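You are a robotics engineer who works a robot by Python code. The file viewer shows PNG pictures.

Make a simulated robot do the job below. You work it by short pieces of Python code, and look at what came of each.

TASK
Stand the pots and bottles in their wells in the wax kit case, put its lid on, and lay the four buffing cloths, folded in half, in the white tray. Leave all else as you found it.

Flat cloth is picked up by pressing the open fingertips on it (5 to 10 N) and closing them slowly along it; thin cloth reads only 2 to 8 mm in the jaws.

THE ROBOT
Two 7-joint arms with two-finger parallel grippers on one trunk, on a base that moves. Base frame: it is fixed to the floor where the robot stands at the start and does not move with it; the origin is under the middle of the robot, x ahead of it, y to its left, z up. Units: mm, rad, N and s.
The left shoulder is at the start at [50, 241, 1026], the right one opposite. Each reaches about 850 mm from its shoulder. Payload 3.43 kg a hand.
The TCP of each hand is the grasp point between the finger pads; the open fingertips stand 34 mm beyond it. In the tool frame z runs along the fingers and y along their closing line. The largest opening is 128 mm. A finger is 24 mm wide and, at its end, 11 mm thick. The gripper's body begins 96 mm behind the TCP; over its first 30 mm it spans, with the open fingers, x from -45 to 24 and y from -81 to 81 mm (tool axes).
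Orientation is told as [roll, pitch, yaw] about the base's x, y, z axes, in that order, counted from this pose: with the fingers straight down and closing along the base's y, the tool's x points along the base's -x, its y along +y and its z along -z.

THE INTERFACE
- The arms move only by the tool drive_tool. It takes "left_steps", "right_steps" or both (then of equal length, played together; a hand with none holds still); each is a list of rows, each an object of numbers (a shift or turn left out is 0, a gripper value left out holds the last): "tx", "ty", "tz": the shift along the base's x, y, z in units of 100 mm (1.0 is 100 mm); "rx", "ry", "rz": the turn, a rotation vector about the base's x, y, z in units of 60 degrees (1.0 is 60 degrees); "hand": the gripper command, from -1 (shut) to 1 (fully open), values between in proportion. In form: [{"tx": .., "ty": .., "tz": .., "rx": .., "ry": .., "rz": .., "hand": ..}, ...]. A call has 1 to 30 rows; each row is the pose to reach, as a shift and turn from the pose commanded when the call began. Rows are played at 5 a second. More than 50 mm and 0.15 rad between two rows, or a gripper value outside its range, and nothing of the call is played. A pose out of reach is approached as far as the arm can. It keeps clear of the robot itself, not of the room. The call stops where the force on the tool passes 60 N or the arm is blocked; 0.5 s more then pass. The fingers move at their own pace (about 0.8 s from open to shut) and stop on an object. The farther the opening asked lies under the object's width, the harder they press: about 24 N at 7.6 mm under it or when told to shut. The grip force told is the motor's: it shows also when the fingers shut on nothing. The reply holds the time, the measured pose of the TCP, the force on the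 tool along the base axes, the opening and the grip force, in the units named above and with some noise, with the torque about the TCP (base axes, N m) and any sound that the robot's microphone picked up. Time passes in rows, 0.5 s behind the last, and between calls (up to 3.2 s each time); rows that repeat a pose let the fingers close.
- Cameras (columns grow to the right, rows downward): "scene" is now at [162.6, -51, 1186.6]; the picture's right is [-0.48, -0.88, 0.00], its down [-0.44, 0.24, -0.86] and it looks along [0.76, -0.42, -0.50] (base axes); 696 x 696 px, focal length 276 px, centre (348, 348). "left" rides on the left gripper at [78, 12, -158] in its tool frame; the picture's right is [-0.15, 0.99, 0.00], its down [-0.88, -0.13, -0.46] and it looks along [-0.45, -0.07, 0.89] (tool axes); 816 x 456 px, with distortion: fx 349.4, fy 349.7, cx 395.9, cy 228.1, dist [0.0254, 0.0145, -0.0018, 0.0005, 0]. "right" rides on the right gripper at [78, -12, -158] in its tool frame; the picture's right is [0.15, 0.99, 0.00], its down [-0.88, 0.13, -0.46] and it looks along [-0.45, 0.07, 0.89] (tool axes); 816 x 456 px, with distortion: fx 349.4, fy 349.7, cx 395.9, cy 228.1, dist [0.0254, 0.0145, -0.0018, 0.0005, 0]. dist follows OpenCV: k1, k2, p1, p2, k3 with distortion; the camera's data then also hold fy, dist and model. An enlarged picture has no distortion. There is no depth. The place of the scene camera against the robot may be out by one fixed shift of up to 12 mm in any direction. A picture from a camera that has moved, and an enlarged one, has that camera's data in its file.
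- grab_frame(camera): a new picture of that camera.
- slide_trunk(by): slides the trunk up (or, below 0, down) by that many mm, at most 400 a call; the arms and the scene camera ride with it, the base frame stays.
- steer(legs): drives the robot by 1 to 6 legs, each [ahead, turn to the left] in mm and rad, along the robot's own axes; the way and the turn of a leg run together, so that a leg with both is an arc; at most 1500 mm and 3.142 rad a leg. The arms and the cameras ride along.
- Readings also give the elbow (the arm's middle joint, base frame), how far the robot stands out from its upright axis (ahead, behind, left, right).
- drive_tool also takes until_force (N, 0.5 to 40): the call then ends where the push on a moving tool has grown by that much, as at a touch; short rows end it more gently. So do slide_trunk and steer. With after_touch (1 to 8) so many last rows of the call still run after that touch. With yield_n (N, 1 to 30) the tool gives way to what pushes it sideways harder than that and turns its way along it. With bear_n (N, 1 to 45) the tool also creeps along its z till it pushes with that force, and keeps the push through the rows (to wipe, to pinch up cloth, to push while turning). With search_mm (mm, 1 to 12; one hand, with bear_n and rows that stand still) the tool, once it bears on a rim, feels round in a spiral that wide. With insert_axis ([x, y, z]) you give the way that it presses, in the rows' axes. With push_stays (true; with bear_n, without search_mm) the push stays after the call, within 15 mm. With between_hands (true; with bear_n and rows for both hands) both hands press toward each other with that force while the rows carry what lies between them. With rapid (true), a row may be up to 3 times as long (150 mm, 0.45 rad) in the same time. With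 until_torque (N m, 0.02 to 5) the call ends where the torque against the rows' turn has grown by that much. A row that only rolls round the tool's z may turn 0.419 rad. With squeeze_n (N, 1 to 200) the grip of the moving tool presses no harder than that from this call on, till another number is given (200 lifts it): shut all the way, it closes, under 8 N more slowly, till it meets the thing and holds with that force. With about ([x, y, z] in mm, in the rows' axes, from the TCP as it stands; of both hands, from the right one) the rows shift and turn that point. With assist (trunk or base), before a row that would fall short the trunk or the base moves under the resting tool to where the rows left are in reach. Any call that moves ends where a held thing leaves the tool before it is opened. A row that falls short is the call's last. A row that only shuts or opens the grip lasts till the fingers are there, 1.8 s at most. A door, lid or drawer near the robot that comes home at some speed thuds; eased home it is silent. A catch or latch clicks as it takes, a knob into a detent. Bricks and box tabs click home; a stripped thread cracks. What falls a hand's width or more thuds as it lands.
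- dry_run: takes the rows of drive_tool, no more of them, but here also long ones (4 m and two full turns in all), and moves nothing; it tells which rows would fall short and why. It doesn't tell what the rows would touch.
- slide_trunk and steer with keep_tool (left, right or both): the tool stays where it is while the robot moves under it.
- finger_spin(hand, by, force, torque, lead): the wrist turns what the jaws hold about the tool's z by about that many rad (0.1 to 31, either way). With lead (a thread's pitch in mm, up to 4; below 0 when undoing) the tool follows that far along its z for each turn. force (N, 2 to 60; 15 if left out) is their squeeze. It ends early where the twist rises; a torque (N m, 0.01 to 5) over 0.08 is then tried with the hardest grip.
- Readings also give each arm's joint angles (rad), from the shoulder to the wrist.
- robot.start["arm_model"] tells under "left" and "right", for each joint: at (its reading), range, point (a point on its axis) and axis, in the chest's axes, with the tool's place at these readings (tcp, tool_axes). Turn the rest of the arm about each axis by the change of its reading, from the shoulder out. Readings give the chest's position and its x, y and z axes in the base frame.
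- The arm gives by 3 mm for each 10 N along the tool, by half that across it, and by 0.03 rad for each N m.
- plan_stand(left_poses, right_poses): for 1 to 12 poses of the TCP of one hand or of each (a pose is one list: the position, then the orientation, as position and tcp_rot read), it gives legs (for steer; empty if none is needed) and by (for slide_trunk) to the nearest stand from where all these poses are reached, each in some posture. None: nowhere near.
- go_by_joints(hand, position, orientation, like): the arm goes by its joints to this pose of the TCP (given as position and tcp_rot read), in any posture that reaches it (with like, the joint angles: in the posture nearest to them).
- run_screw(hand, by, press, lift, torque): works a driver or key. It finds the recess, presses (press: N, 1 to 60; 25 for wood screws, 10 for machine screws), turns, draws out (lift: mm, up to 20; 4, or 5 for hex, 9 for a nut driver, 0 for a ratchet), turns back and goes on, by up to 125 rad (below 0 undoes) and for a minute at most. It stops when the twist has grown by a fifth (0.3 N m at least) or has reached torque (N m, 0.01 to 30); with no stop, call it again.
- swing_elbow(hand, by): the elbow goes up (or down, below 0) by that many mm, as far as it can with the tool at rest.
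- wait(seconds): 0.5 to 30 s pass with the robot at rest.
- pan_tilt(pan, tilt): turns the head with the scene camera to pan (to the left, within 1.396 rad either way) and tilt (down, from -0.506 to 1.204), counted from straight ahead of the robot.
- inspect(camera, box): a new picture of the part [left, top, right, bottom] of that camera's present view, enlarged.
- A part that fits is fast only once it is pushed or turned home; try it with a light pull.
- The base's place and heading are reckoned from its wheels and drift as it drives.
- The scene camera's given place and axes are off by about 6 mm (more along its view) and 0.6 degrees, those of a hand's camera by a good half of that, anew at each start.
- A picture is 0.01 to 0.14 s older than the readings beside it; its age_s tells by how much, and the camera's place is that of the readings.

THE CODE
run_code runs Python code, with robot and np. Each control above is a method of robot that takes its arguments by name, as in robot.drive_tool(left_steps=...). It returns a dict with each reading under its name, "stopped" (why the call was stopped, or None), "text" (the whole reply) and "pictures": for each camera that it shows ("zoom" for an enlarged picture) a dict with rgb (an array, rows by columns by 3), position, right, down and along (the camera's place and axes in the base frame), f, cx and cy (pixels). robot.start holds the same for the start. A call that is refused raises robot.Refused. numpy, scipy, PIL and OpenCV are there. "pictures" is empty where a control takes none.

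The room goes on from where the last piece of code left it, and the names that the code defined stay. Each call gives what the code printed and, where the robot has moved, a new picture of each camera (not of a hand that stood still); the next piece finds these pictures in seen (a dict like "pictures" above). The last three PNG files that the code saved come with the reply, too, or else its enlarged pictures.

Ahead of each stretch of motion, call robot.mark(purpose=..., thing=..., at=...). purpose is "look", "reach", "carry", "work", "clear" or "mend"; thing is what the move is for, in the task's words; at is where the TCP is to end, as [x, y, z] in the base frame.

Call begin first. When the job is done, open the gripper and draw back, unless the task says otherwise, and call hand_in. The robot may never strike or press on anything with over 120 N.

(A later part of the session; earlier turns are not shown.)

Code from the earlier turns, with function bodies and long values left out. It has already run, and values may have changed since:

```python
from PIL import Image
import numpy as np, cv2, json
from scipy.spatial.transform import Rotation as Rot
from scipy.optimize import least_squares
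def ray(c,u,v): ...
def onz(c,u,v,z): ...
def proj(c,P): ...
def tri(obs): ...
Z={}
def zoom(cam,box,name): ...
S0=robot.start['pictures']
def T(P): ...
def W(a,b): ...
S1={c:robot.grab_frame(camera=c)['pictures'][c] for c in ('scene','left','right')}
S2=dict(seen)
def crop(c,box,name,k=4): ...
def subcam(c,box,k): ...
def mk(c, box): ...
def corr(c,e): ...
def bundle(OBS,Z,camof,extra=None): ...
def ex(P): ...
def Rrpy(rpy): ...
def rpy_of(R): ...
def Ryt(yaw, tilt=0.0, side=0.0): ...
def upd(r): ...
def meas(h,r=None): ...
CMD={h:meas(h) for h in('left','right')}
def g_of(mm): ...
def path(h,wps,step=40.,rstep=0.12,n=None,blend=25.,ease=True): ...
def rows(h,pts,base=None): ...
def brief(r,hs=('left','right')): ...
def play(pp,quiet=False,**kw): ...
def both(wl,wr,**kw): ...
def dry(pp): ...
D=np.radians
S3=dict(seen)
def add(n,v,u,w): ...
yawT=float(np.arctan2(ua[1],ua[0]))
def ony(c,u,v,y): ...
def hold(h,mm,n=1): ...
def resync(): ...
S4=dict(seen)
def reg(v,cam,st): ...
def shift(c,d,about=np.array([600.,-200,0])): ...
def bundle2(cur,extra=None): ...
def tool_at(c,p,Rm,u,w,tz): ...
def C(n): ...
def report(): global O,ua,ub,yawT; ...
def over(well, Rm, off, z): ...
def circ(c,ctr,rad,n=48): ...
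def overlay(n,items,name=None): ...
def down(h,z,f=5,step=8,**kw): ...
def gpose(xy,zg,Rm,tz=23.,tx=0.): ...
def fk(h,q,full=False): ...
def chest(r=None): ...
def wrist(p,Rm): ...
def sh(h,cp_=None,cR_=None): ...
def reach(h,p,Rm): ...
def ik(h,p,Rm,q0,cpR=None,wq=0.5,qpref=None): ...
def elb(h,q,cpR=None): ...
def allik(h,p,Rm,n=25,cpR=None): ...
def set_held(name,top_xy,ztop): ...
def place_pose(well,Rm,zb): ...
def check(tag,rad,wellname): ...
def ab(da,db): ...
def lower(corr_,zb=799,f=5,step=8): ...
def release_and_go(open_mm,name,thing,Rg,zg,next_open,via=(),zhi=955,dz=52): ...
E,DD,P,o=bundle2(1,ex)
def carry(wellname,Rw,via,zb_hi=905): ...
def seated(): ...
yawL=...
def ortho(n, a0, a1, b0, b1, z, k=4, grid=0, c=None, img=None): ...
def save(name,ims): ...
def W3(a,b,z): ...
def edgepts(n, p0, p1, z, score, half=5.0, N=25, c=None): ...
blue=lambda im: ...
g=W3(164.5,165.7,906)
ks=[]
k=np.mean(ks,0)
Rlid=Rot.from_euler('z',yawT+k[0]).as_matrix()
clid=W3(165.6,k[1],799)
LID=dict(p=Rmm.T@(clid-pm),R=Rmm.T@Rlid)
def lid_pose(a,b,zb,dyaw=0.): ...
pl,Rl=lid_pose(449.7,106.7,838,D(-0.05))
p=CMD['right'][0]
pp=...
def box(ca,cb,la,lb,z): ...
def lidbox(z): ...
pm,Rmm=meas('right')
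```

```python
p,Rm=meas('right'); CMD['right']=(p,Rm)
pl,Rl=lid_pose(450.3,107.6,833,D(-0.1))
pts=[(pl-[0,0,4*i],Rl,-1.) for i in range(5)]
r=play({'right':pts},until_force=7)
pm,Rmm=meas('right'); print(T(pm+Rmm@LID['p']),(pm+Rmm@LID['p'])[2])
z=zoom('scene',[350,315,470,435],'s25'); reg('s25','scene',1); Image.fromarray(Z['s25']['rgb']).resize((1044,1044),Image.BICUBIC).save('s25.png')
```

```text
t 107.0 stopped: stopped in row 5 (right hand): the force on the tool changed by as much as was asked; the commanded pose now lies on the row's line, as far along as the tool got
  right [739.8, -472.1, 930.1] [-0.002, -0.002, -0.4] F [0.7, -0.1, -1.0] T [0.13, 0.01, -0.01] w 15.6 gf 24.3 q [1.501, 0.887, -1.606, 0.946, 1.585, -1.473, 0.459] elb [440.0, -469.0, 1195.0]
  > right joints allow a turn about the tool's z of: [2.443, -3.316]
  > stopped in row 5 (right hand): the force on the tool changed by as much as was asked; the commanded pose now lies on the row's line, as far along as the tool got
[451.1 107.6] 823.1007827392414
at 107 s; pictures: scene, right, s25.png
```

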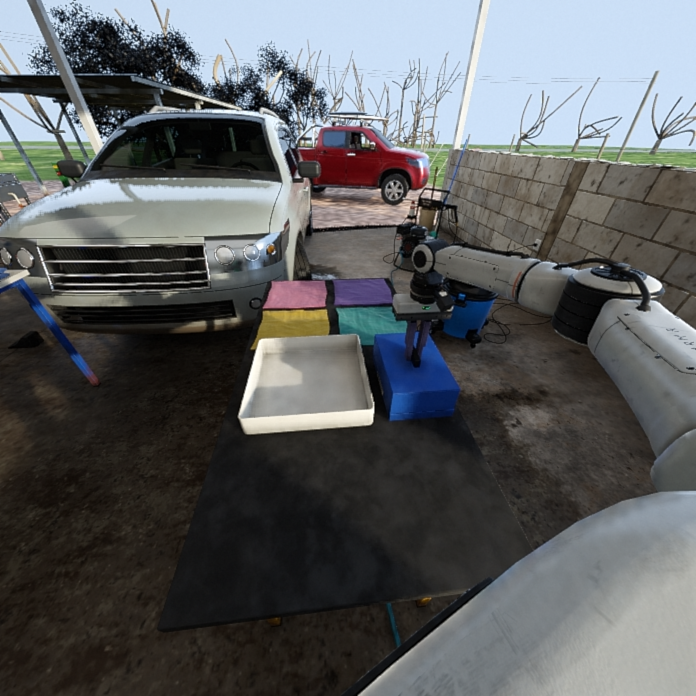

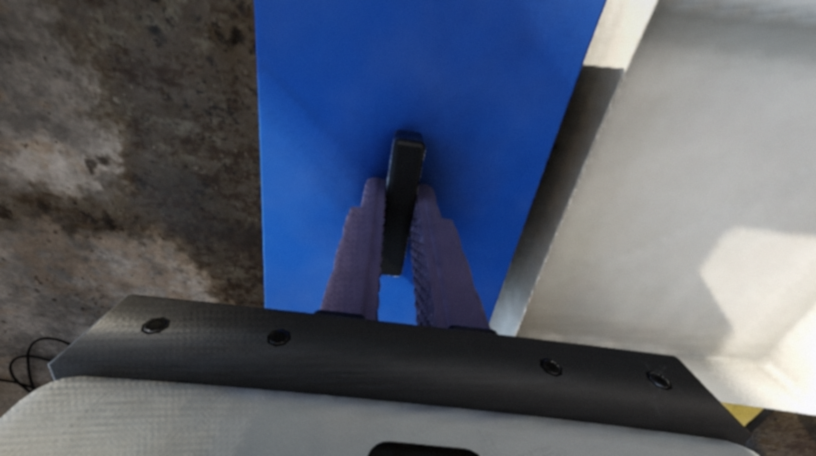

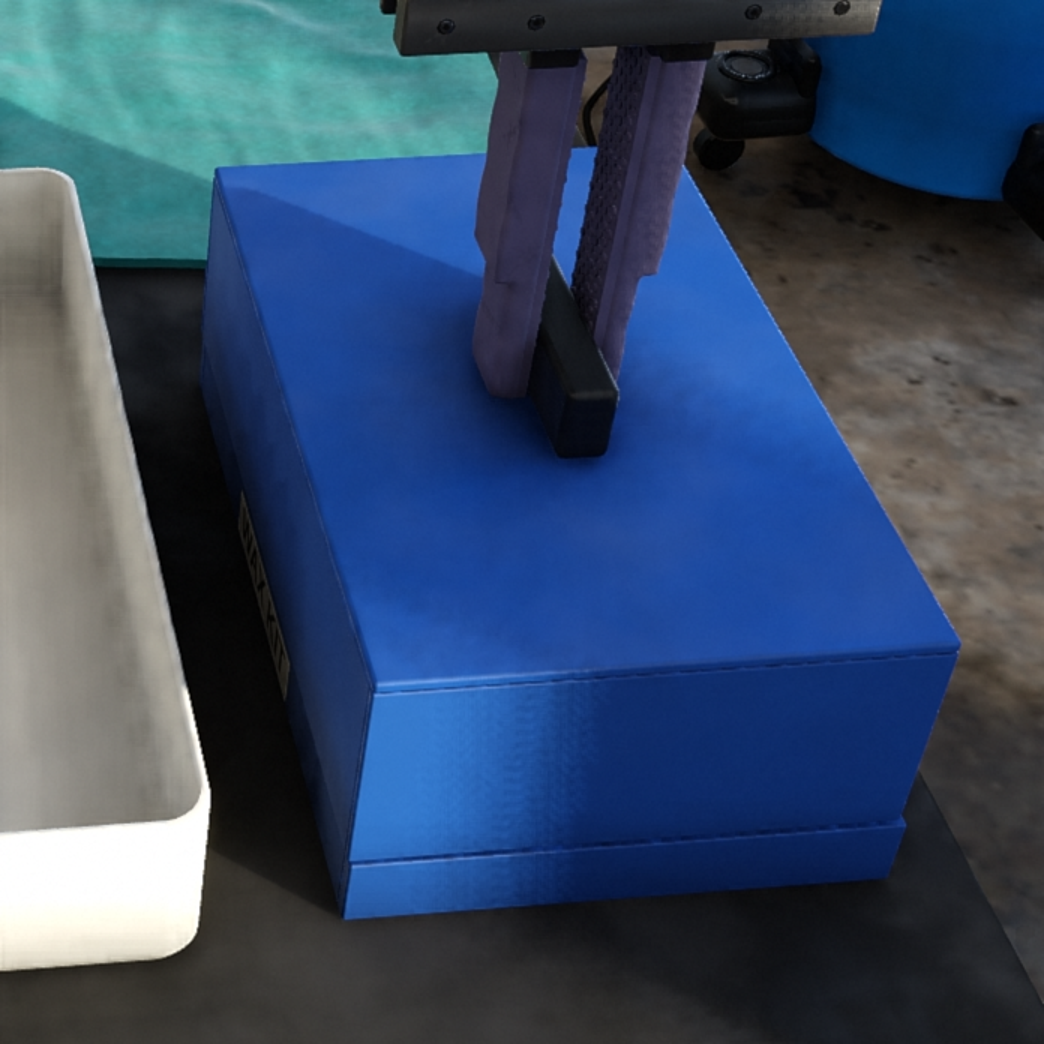

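```python
p,Rm=CMD['right']
robot.mark(purpose='work',thing='lid of the wax kit case',at=[float(p[0]),float(p[1]),float(p[2]-2)])
pts=[(p-[0,0,3*(i+1)],Rm,-1.) for i in range(7)]
r=play({'right':pts},until_force=40)
pm,Rmm=meas('right'); print(T(pm+Rmm@LID['p']),(pm+Rmm@LID['p'])[2])
z=zoom('scene',[350,315,470,435],'s26'); reg('s26','scene',1); Image.fromarray(Z['s26']['rgb']).resize((1044,1044),Image.BICUBIC).save('s26.png')
```

```text
t 108.7 stopped: None
  right [739.5, -472.1, 929.9] [0.0, -0.002, -0.4] F [-1.1, -6.5, 34.3] T [0.48, 0.51, 0.09] w 15.6 gf 23.7 q [1.489, 0.874, -1.593, 0.915, 1.583, -1.471, 0.442] elb [443.0, -466.0, 1193.0]
  > right joints allow a turn about the tool's z of: [2.443, -3.316]
[450.8 107.7] 822.9
at 109 s; pictures: scene, s26.png
```

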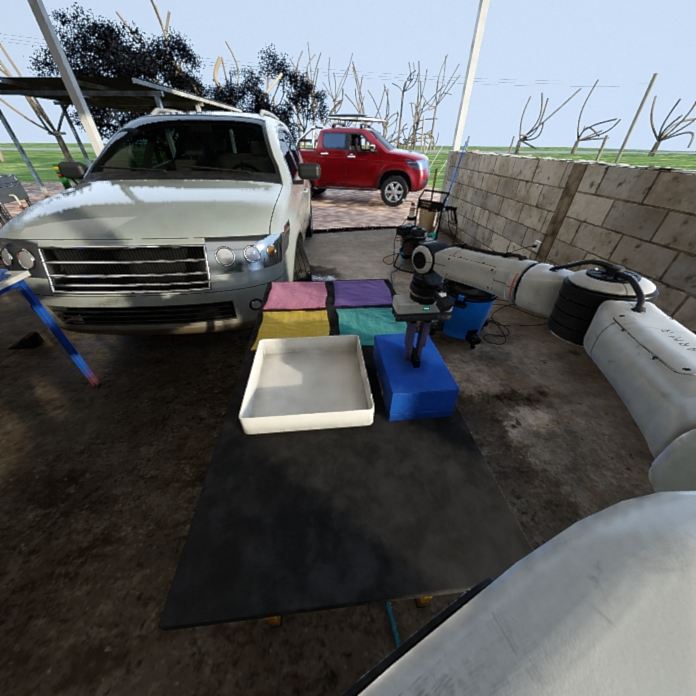

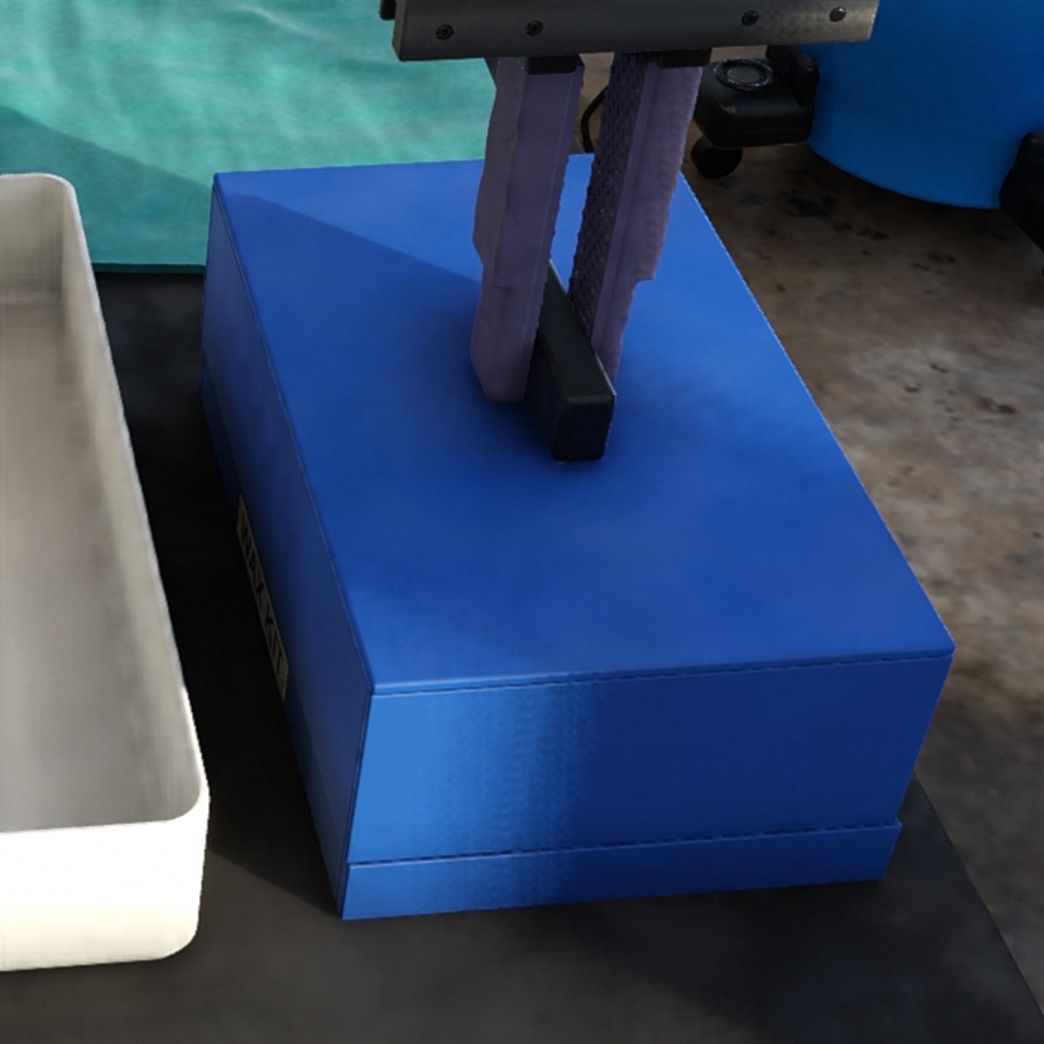

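```python
CMD['right']=(pts[-1][0],Rm); base=p.copy()
r=upd(robot.drive_tool(right_steps=rows('right',[(base-[0,0,z_],Rm,-1.) for z_ in(24,27,28)]))); brief(r,['right'])
CMD['right']=(base-[0,0,28],Rm)
r=upd(robot.drive_tool(right_steps=rows('right',[(base-[0,0,z_],Rm,-1.) for z_ in(18,8,1,-2,-4,-4,-4)]))); brief(r,['right'])
CMD['right']=(base+[0,0,4],Rm)
z=zoom('scene',[350,315,470,435],'s27'); reg('s27','scene',1); Image.fromarray(Z['s27']['rgb']).resize((1044,1044),Image.BICUBIC).save('s27.png')
```

```text
t 109.4 stopped: None
  right [739.5, -472.1, 929.9] [0.0, -0.002, -0.4] F [-2.9, -7.7, 46.2] T [0.47, 0.65, 0.14] w 15.6 gf 24.1 q [1.485, 0.871, -1.59, 0.908, 1.581, -1.471, 0.436] elb [444.0, -466.0, 1192.0]
  > right joints allow a turn about the tool's z of: [2.443, -3.316]
t 110.9 stopped: None
  right [739.8, -471.9, 933.9] [-0.003, 0.002, -0.398] F [1.0, -2.9, -3.1] T [0.71, 0.14, -0.07] w 15.6 gf 23.6 q [1.496, 0.887, -1.581, 0.946, 1.569, -1.491, 0.459] elb [440.0, -469.0, 1195.0]
  > right joints allow a turn about the tool's z of: [2.443, -3.316]
at 111 s; pictures: scene, right, left, s27.png
```

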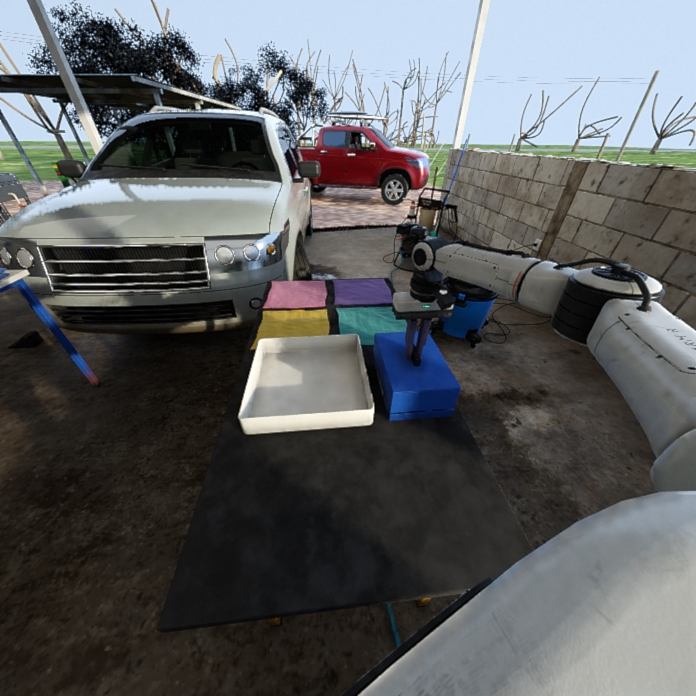

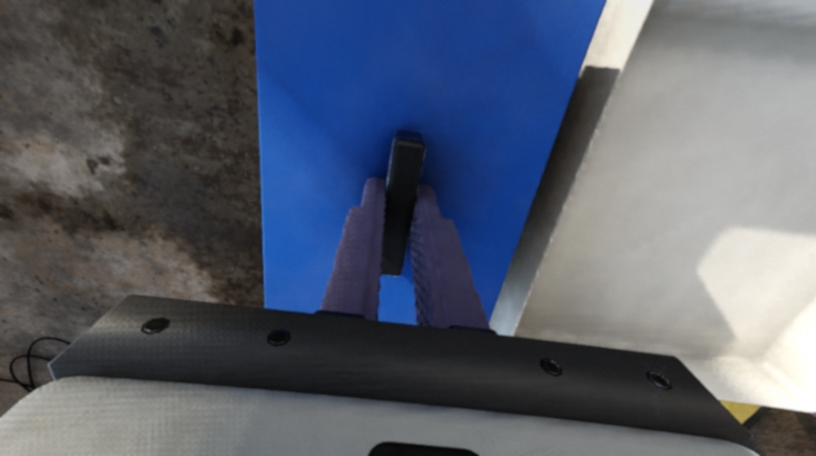

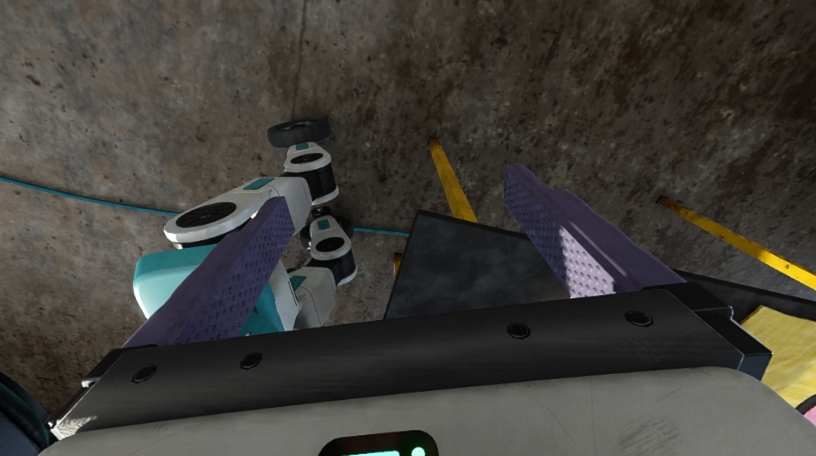

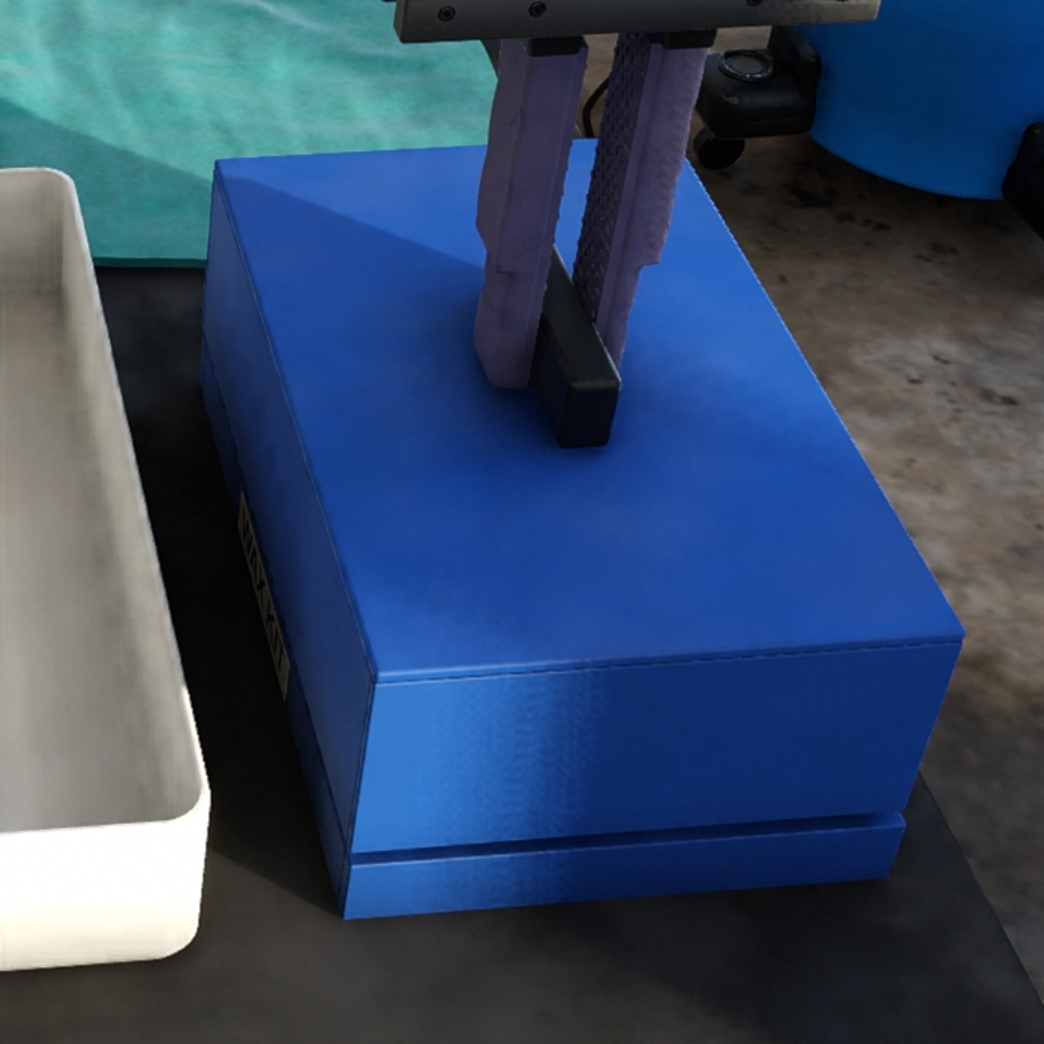

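```python
q0=base+ab(-0.9,-0.4)
r=upd(robot.drive_tool(right_steps=rows('right',[(q0-[0,0,z_],Rm,-1.) for z_ in(-2,1,6,12,15,8,1)]))); brief(r,['right'])
CMD['right']=(q0-[0,0,1],Rm)
z=zoom('scene',[350,315,470,435],'s28'); reg('s28','scene',1); Image.fromarray(Z['s28']['rgb']).resize((1044,1044),Image.BICUBIC).save('s28.png')
zoom('scene',[235,270,425,360],'s28b'); reg('s28b','scene',1)
save('o1',ortho('s28b',590,1210,0,610,804,1.5,50))
```

```text
t 112.8 stopped: None
  right [738.3, -471.9, 929.9] [0.0, -0.002, -0.4] F [1.4, -2.9, -0.3] T [0.47, -0.01, 0.02] w 15.6 gf 24.1 q [1.482, 0.895, -1.569, 0.96, 1.562, -1.482, 0.464] elb [438.0, -471.0, 1192.0]
  > right joints allow a turn about the tool's z of: [2.443, -3.316]
at 113 s; pictures: scene, right, s28.png, s28b.png, o1.png
```

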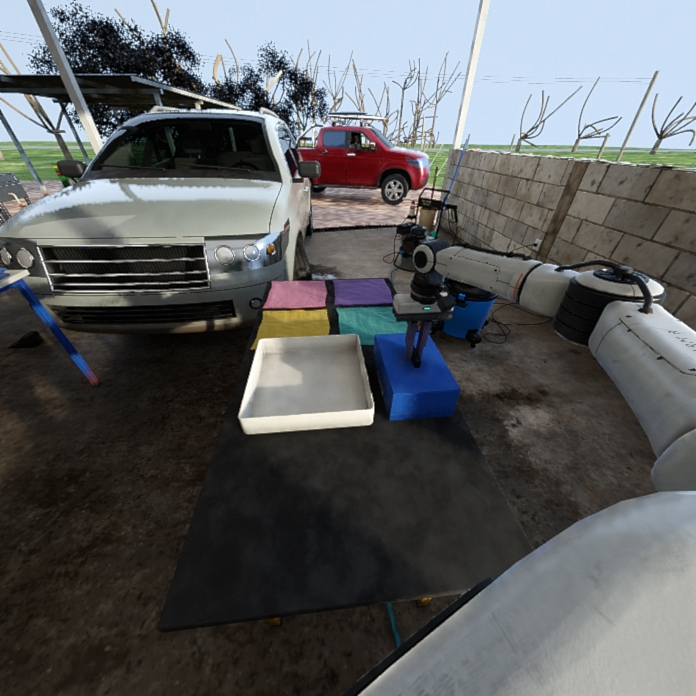

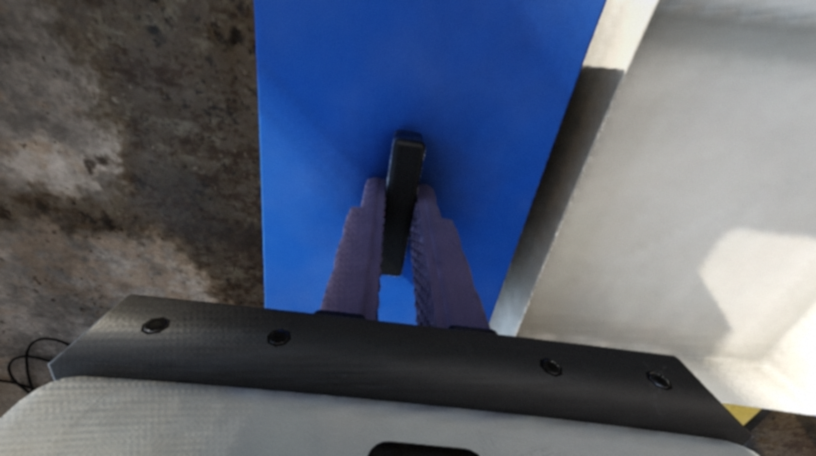

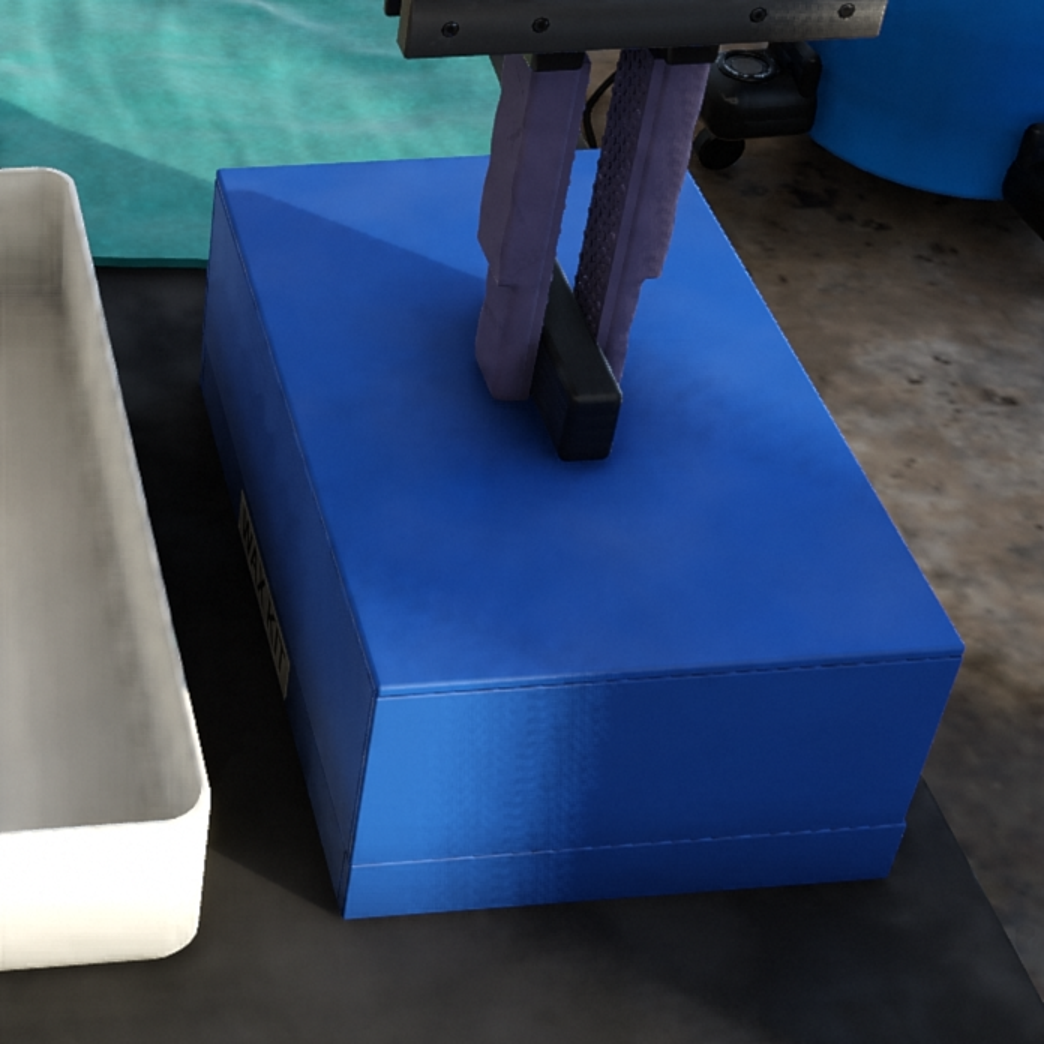

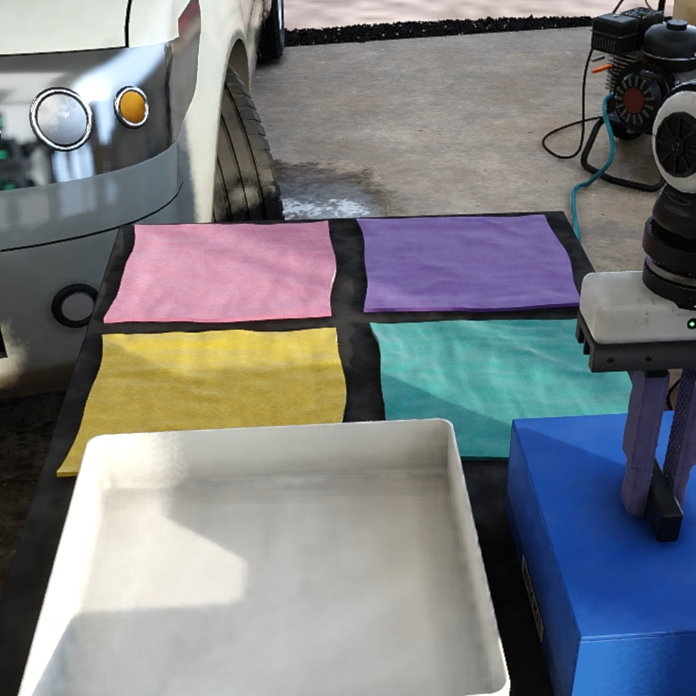

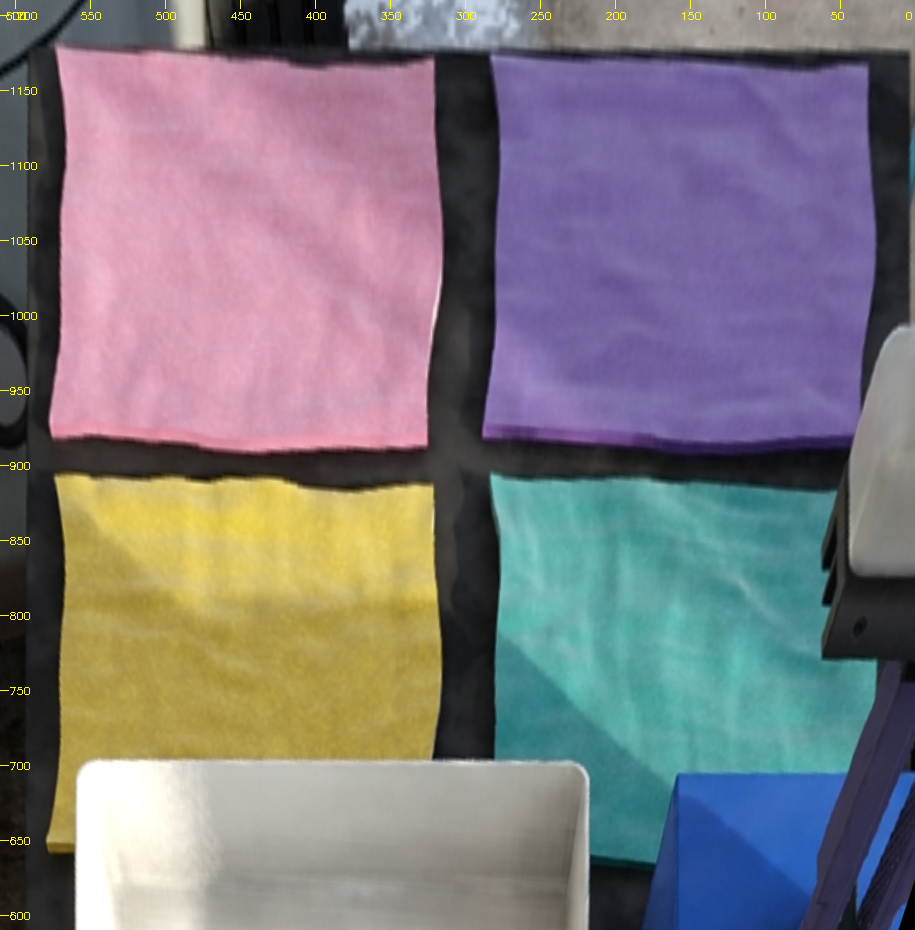

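```python
def cc(c,cam): return corr(c,E[cam])
s0,s1,s2,s3,s4=[cc(x['scene'],'scene') for x in(S0,S1,S2,S3,S4)]
for nm,(c,u,v) in {'blue foot1':(s2,143,183),'foot1b':(s4,96,385),'foot2':(s2,52,177),'foot3':(s2,35,341),'white leg':(s3,642,461)}.items(): print(nm,T(onz(c,u,v,0)))
p_,e=tri([(C('s2a'),112,200),(C('s28b'),75,305)]); print('tow ring',T(p_),p_[2],e)
p_,e=tri([(s0,45,262),(s1,58,282),(s3,48,240),(s4,42,248)]); print('grille TL',T(p_),p_[2],e)
p_,e=tri([(s3,206,277),(s4,209,289),(s2,240,65)]); print('grille BR',T(p_),p_[2],e)
r3,r4=cc(S3['right'],'right'),cc(S4['right'],'right')
for z_ in (0,300,600): print('drum',z_,T(onz(r3,645,345,z_)),T(onz(r4,755,393,z_)),T(onz(r4,700,400,z_)))
l4=cc(S4['left'],'left')
for z_ in (0,300,600): print('left cam thing',z_,T(onz(l4,20,410,z_)))
crop(S4['right'],(600,280,816,456),'c1',4); crop(S3['right'],(600,280,816,456),'c2',4)
print('robot',T(chest()[0]))
```

```text
blue foot1 [1416.7 1911.2]
foot1b [1411.4 1907.4]
foot2 [1407.6 2581.4]
foot3 [ 162.7 1980.5]
white leg [  379.8 -1383.6]
tow ring [1533.6  766.9] 503.99169274649927 [3.2, 3.2]
grille TL [2651.4 2784.2] 554.5552547605405 [12.2, 12.1, 22.6, 5.5]
grille BR [1492.7  999.6] 638.7175993843515 [6.5, 2.9, 3.7]
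drum 0 [-915.6 1176.2] [-1322.9  1582.1] [-1107.5  1629.2]
drum 300 [-652.6  854.7] [-916.4 1178.9] [-757.3 1213.7]
drum 600 [-389.5  533.2] [-510.   775.7] [-407.1  798.2]
left cam thing 0 [-1595.6 -1373.4]
left cam thing 300 [-1255.4  -874.5]
left cam thing 600 [-915.2 -375.6]
robot [-248.8  325.9]
at 113 s; pictures: c1.png, c2.png
```

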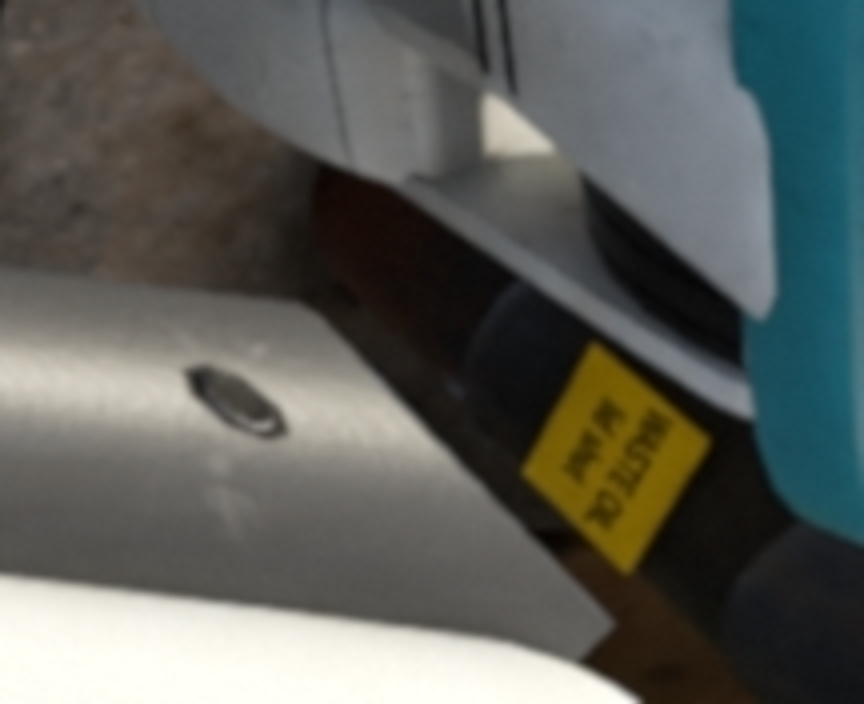

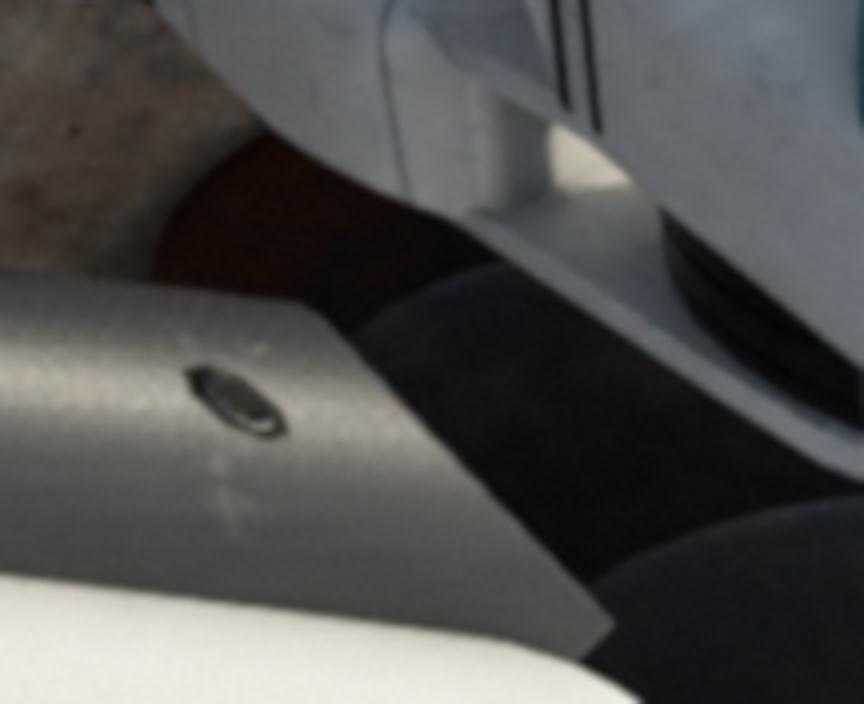

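```python
def simdrive(x,y,h,legs):
    out=[]
    for d,t in legs:
        for i in range(20):
            h+=t/40; x+=d/20*np.cos(h); y+=d/20*np.sin(h); h+=t/40; out.append((x,y,h))
    return np.array(out)
def clear_tab(tr):
    body=np.array([(150,y) for y in np.linspace(-260,260,7)]+[(x,s_*260) for x in np.linspace(-280,150,7) for s_ in(1,-1)]+[(-280,0)])
    m=[]
    for x,y,h in tr:
        q=body@np.array([[np.cos(h),np.sin(h)],[-np.sin(h),np.cos(h)]])+[x,y]
        d=np.maximum(np.maximum(-q,q-[1189,596]),0); m.append(np.linalg.norm(d,axis=1).min())
    return np.array(m)
x0,y0=T(chest()[0]); h0=-yawT
legs=[[-260,D(58)],[560,0],[620,-(h0+D(58))],[470,0],[250,-np.pi/2]]
tr=simdrive(x0,y0,h0,legs); m=clear_tab(tr)
for i in range(5): print(tr[20*i+19].round(2).tolist(),m[20*i:20*i+20].min().round(0))
print(m[:8])
p=CMD['right'][0]; cx=chest()[0]
robot.mark(purpose='clear',thing='lid of the wax kit case',at=[float(cx[0]+340),-290.,1030.])
play({'right':hold('right',40)},quiet=True)
pp=both([(cx*[1,1,0]+[340,290,1030],Ryt(D(-90)),60)],[([p[0],p[1],985],None,40),(cx*[1,1,0]+[340,-290,1030],Ryt(D(90)),60)],blend=12)
print(len(pp['right'])); d=dry(pp)
if d['text'].startswith('every'): r=play(pp); print(r['stands out'])
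```

```text
[-402.86, 130.14, 1.41] 13.0
[-313.27, 682.93, 1.41] 63.0
[120.84, 1052.34, 0.0] 69.0
[590.84, 1052.34, 0.0] 196.0
[750.04, 893.14, -1.57] 117.0
[12.8 16.1 19.8 23.8 28.1 32.7 37.6 42.8]
20
every row is in reach
t 118.1 stopped: None
  left [519.5, 289.8, 1030.6] [0.0, 0.0, -1.573] F [-0.7, 0.5, 0.7] T [-0.23, -0.11, -0.01] w 61.0 gf 0.0 q [1.663, 1.257, -1.473, 2.25, 1.71, -1.696, -0.569] elb [343.0, 530.0, 1226.0]
  right [518.7, -290.2, 1029.5] [0.002, 0.002, 1.576] F [0.3, -2.9, 1.0] T [0.79, 0.08, 0.11] w 59.8 gf 0.0 q [1.641, 1.258, -1.452, 2.255, 1.705, -1.702, -0.569] elb [343.0, -530.0, 1224.0]
  > left joints allow a turn about the tool's z of: [2.443, -3.491]
  > right joints allow a turn about the tool's z of: [3.491, -2.443]
[400.0, 280.0, 590.0, 590.0]
at 118 s; pictures: scene, right, left
```

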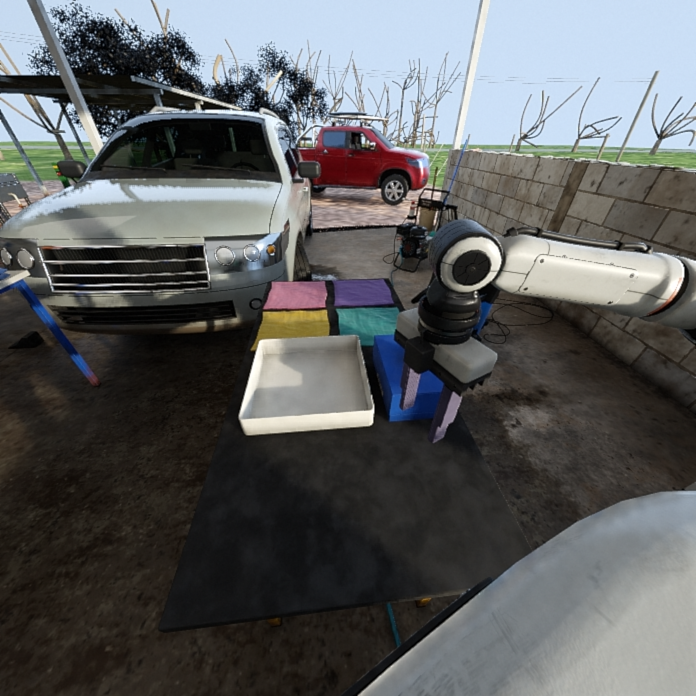

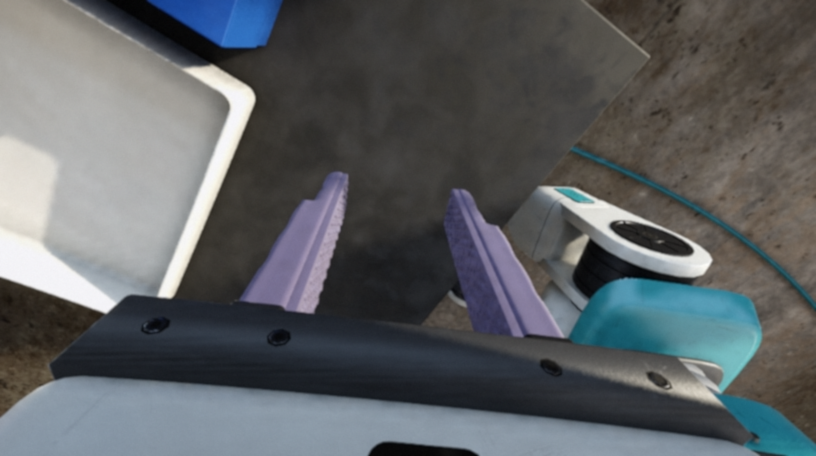

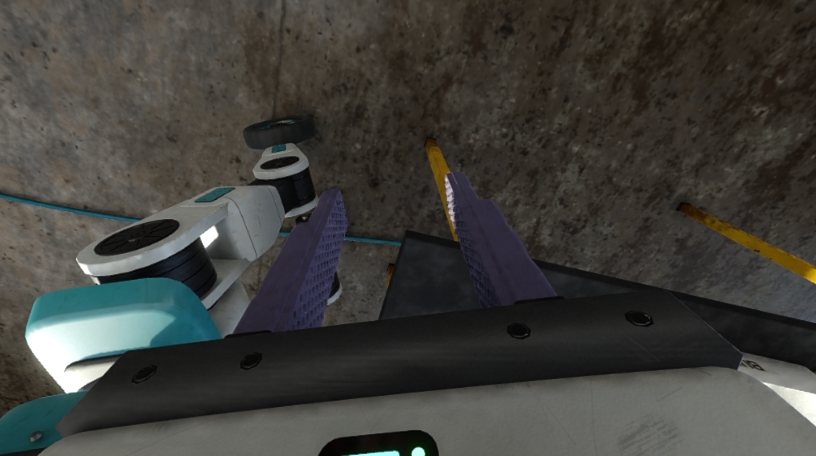

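```python
ln=cc(seen['left'],'left'); cx=chest()[0]*[1,1,0]
for nm,(a_,b_) in {'thigh patch':((258,185),(213,194)),'knee disc':((306,159),(280,163)),'hip disc':((206,214),(138,239)),'wheel':((299,128),(279,127)),'thigh front corner':((300,178),(275,184)),'teal corner':((137,262),(34,297))}.items():
    p_,e=tri([(l4,*a_),(ln,*b_)]); print(nm,p_-cx,e)
for u,v in [(285,215),(262,258),(250,310),(222,335),(185,283),(318,195)]: print((u,v),[(ony(ln,u,v,y)-cx).round(0).tolist() for y in (180,130,80,0)])
```

```text
thigh patch [ 18.2 194.9 633.6] [1.7, 1.7]
knee disc [ 72.5 184.2 437.7] [0.2, 0.2]
hip disc [-27.6 191.5 763.8] [2.7, 2.7]
wheel [-16.5 211.9 116.4] [0.3, 0.3]
thigh front corner [ 29.1 124.9 393.7] [0.9, 0.9]
teal corner [-126.3  155.5  829.4] [2.4, 2.4]
(285, 215) [[165.0, 180.0, 730.0], [115.0, 130.0, 607.0], [66.0, 80.0, 484.0], [-14.0, 0.0, 288.0]]
(262, 258) [[171.0, 180.0, 848.0], [123.0, 130.0, 757.0], [76.0, 80.0, 666.0], [-1.0, 0.0, 521.0]]
(250, 310) [[192.0, 180.0, 942.0], [150.0, 130.0, 875.0], [108.0, 80.0, 809.0], [40.0, 0.0, 703.0]]
(222, 335) [[180.0, 180.0, 970.0], [134.0, 130.0, 912.0], [88.0, 80.0, 853.0], [15.0, 0.0, 759.0]]
(185, 283) [[99.0, 180.0, 881.0], [31.0, 130.0, 798.0], [-36.0, 80.0, 716.0], [-143.0, 0.0, 584.0]]
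(318, 195) [[201.0, 180.0, 665.0], [161.0, 130.0, 525.0], [121.0, 80.0, 386.0], [57.0, 0.0, 162.0]]
at 118 s; pictures: none, as the robot has not moved
```

```python
def mklegs(u): return [[-240,D(58)],[u[0],0],[620,-(h0+D(58))],[u[1],0],[250,-np.pi/2]]
sol=least_squares(lambda u: simdrive(x0,y0,h0,mklegs(u))[-1][:2]-[755,900],[560,470]); legs=[[float(a),float(b)] for a,b in mklegs(sol.x)]; print(legs)
tr=simdrive(x0,y0,h0,legs); m=clear_tab(tr); print([m[20*i:20*i+20].min().round(0) for i in range(5)])
robot.mark(purpose='reach',thing='buffing cloths',at=[float(x) for x in W3(860,445,1030)])
robot.pan_tilt(pan=0.0,tilt=0.65)
r=upd(robot.steer(legs=legs)); resync(); brief(r); cp,cR=chest(); print(r['robot x, y, heading'],T(cp),np.degrees(np.arctan2(cR[1,0],cR[0,0])-yawT))
```

```text
[[-240.0, 1.0122909661567112], [551.6974920084361, 0.0], [620.0, -1.4101083898026643], [464.43987511455845, 0.0], [250.0, -1.5707963267948966]]
[np.float64(12.0), np.float64(54.0), np.float64(59.0), np.float64(203.0), np.float64(123.0)]
t 134.9 stopped: None
  left [1475.6, -315.1, 1030.3] [0.004, -0.002, 2.759] F [0.2, 0.8, 0.2] T [-0.16, 0.07, -0.08] w 61.0 gf 0.2 q [1.66, 1.258, -1.471, 2.251, 1.709, -1.693, -0.569] elb [1765.0, -240.0, 1226.0]
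  right [938.2, -98.7, 1029.4] [0.002, 0.002, -0.377] F [-3.2, 0.3, 1.4] T [-0.22, -0.75, -0.07] w 59.8 gf 0.0 q [1.637, 1.258, -1.45, 2.255, 1.705, -1.703, -0.567] elb [780.0, 153.0, 1224.0]
  > cut short: leg 3, 5
[1329.7, 108.6, -1.951] [772.7 873.5] -88.99751001243078
at 135 s; pictures: scene, right, left
```

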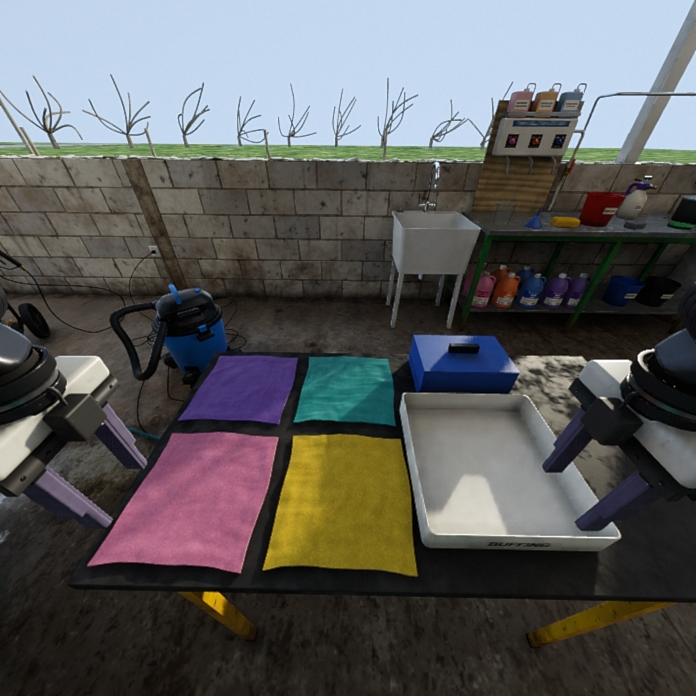

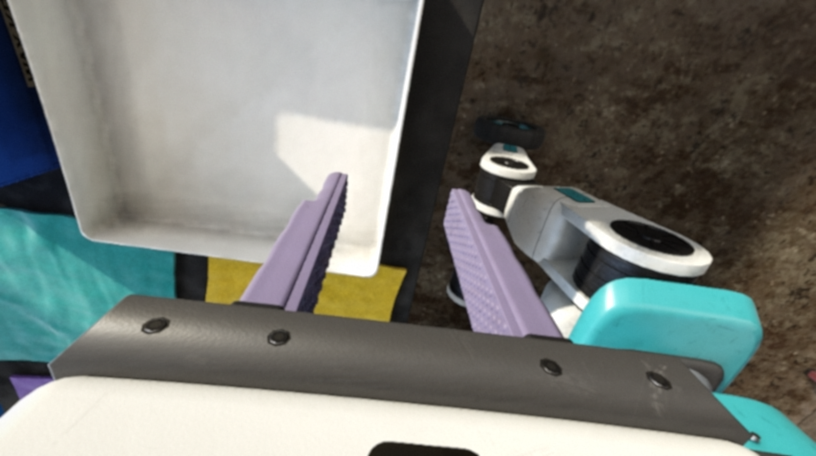

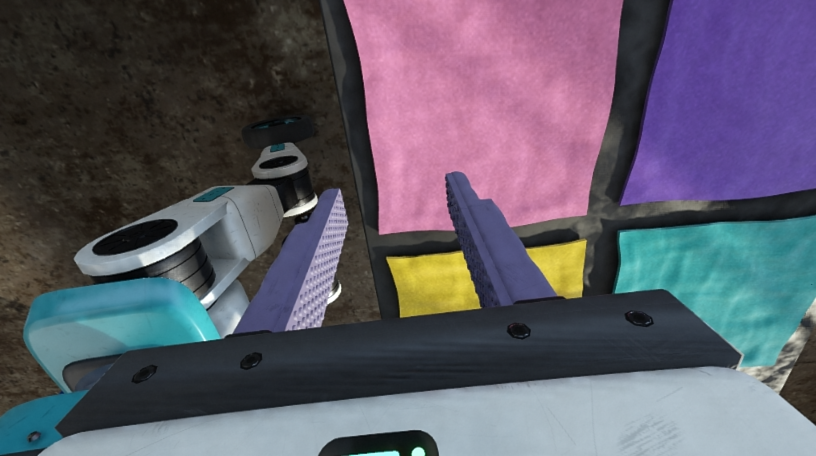

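```python
print(r['text'])
S5=dict(seen)
zoom('scene',[380,320,540,420],'s30a'); zoom('scene',[55,335,435,600],'s30b'); zoom('scene',[385,375,635,625],'s30c')
```

```text
clock: 134.9
left_position: [1475.6, -315.1, 1030.3]
left_tcp_rot: [0.004, -0.002, 2.759]
left_force: [0.2, 0.8, 0.2]
left_torque: [-0.16, 0.07, -0.08]
left_gripper_width: 61.0
left_grip_force: 0.2
left_joint angles: [1.66, 1.258, -1.471, 2.251, 1.709, -1.693, -0.569]
left_elbow: [1765.0, -240.0, 1226.0]
right_position: [938.2, -98.7, 1029.4]
right_tcp_rot: [0.002, 0.002, -0.377]
right_force: [-3.2, 0.3, 1.4]
right_torque: [-0.22, -0.75, -0.07]
right_gripper_width: 59.8
right_grip_force: 0.0
right_joint angles: [1.637, 1.258, -1.45, 2.255, 1.705, -1.703, -0.567]
right_elbow: [780.0, 153.0, 1224.0]
trunk travel left (down, up): [-385.0, 16.0]
robot x, y, heading: [1329.7, 108.6, -1.951]
stands out: [400.0, 280.0, 590.0, 590.0]
chest position: [1333.4, 108.6, 1213.8]
chest axes: [[-0.3712, -0.9285, 0.0002], [0.9285, -0.3712, -0.0001], [0.0001, 0.0001, 1.0]]
head pan, tilt: [-0.002, 0.649]
cut short: leg 3, 5
at 135 s; pictures: s30a.png, s30b.png, s30c.png
```

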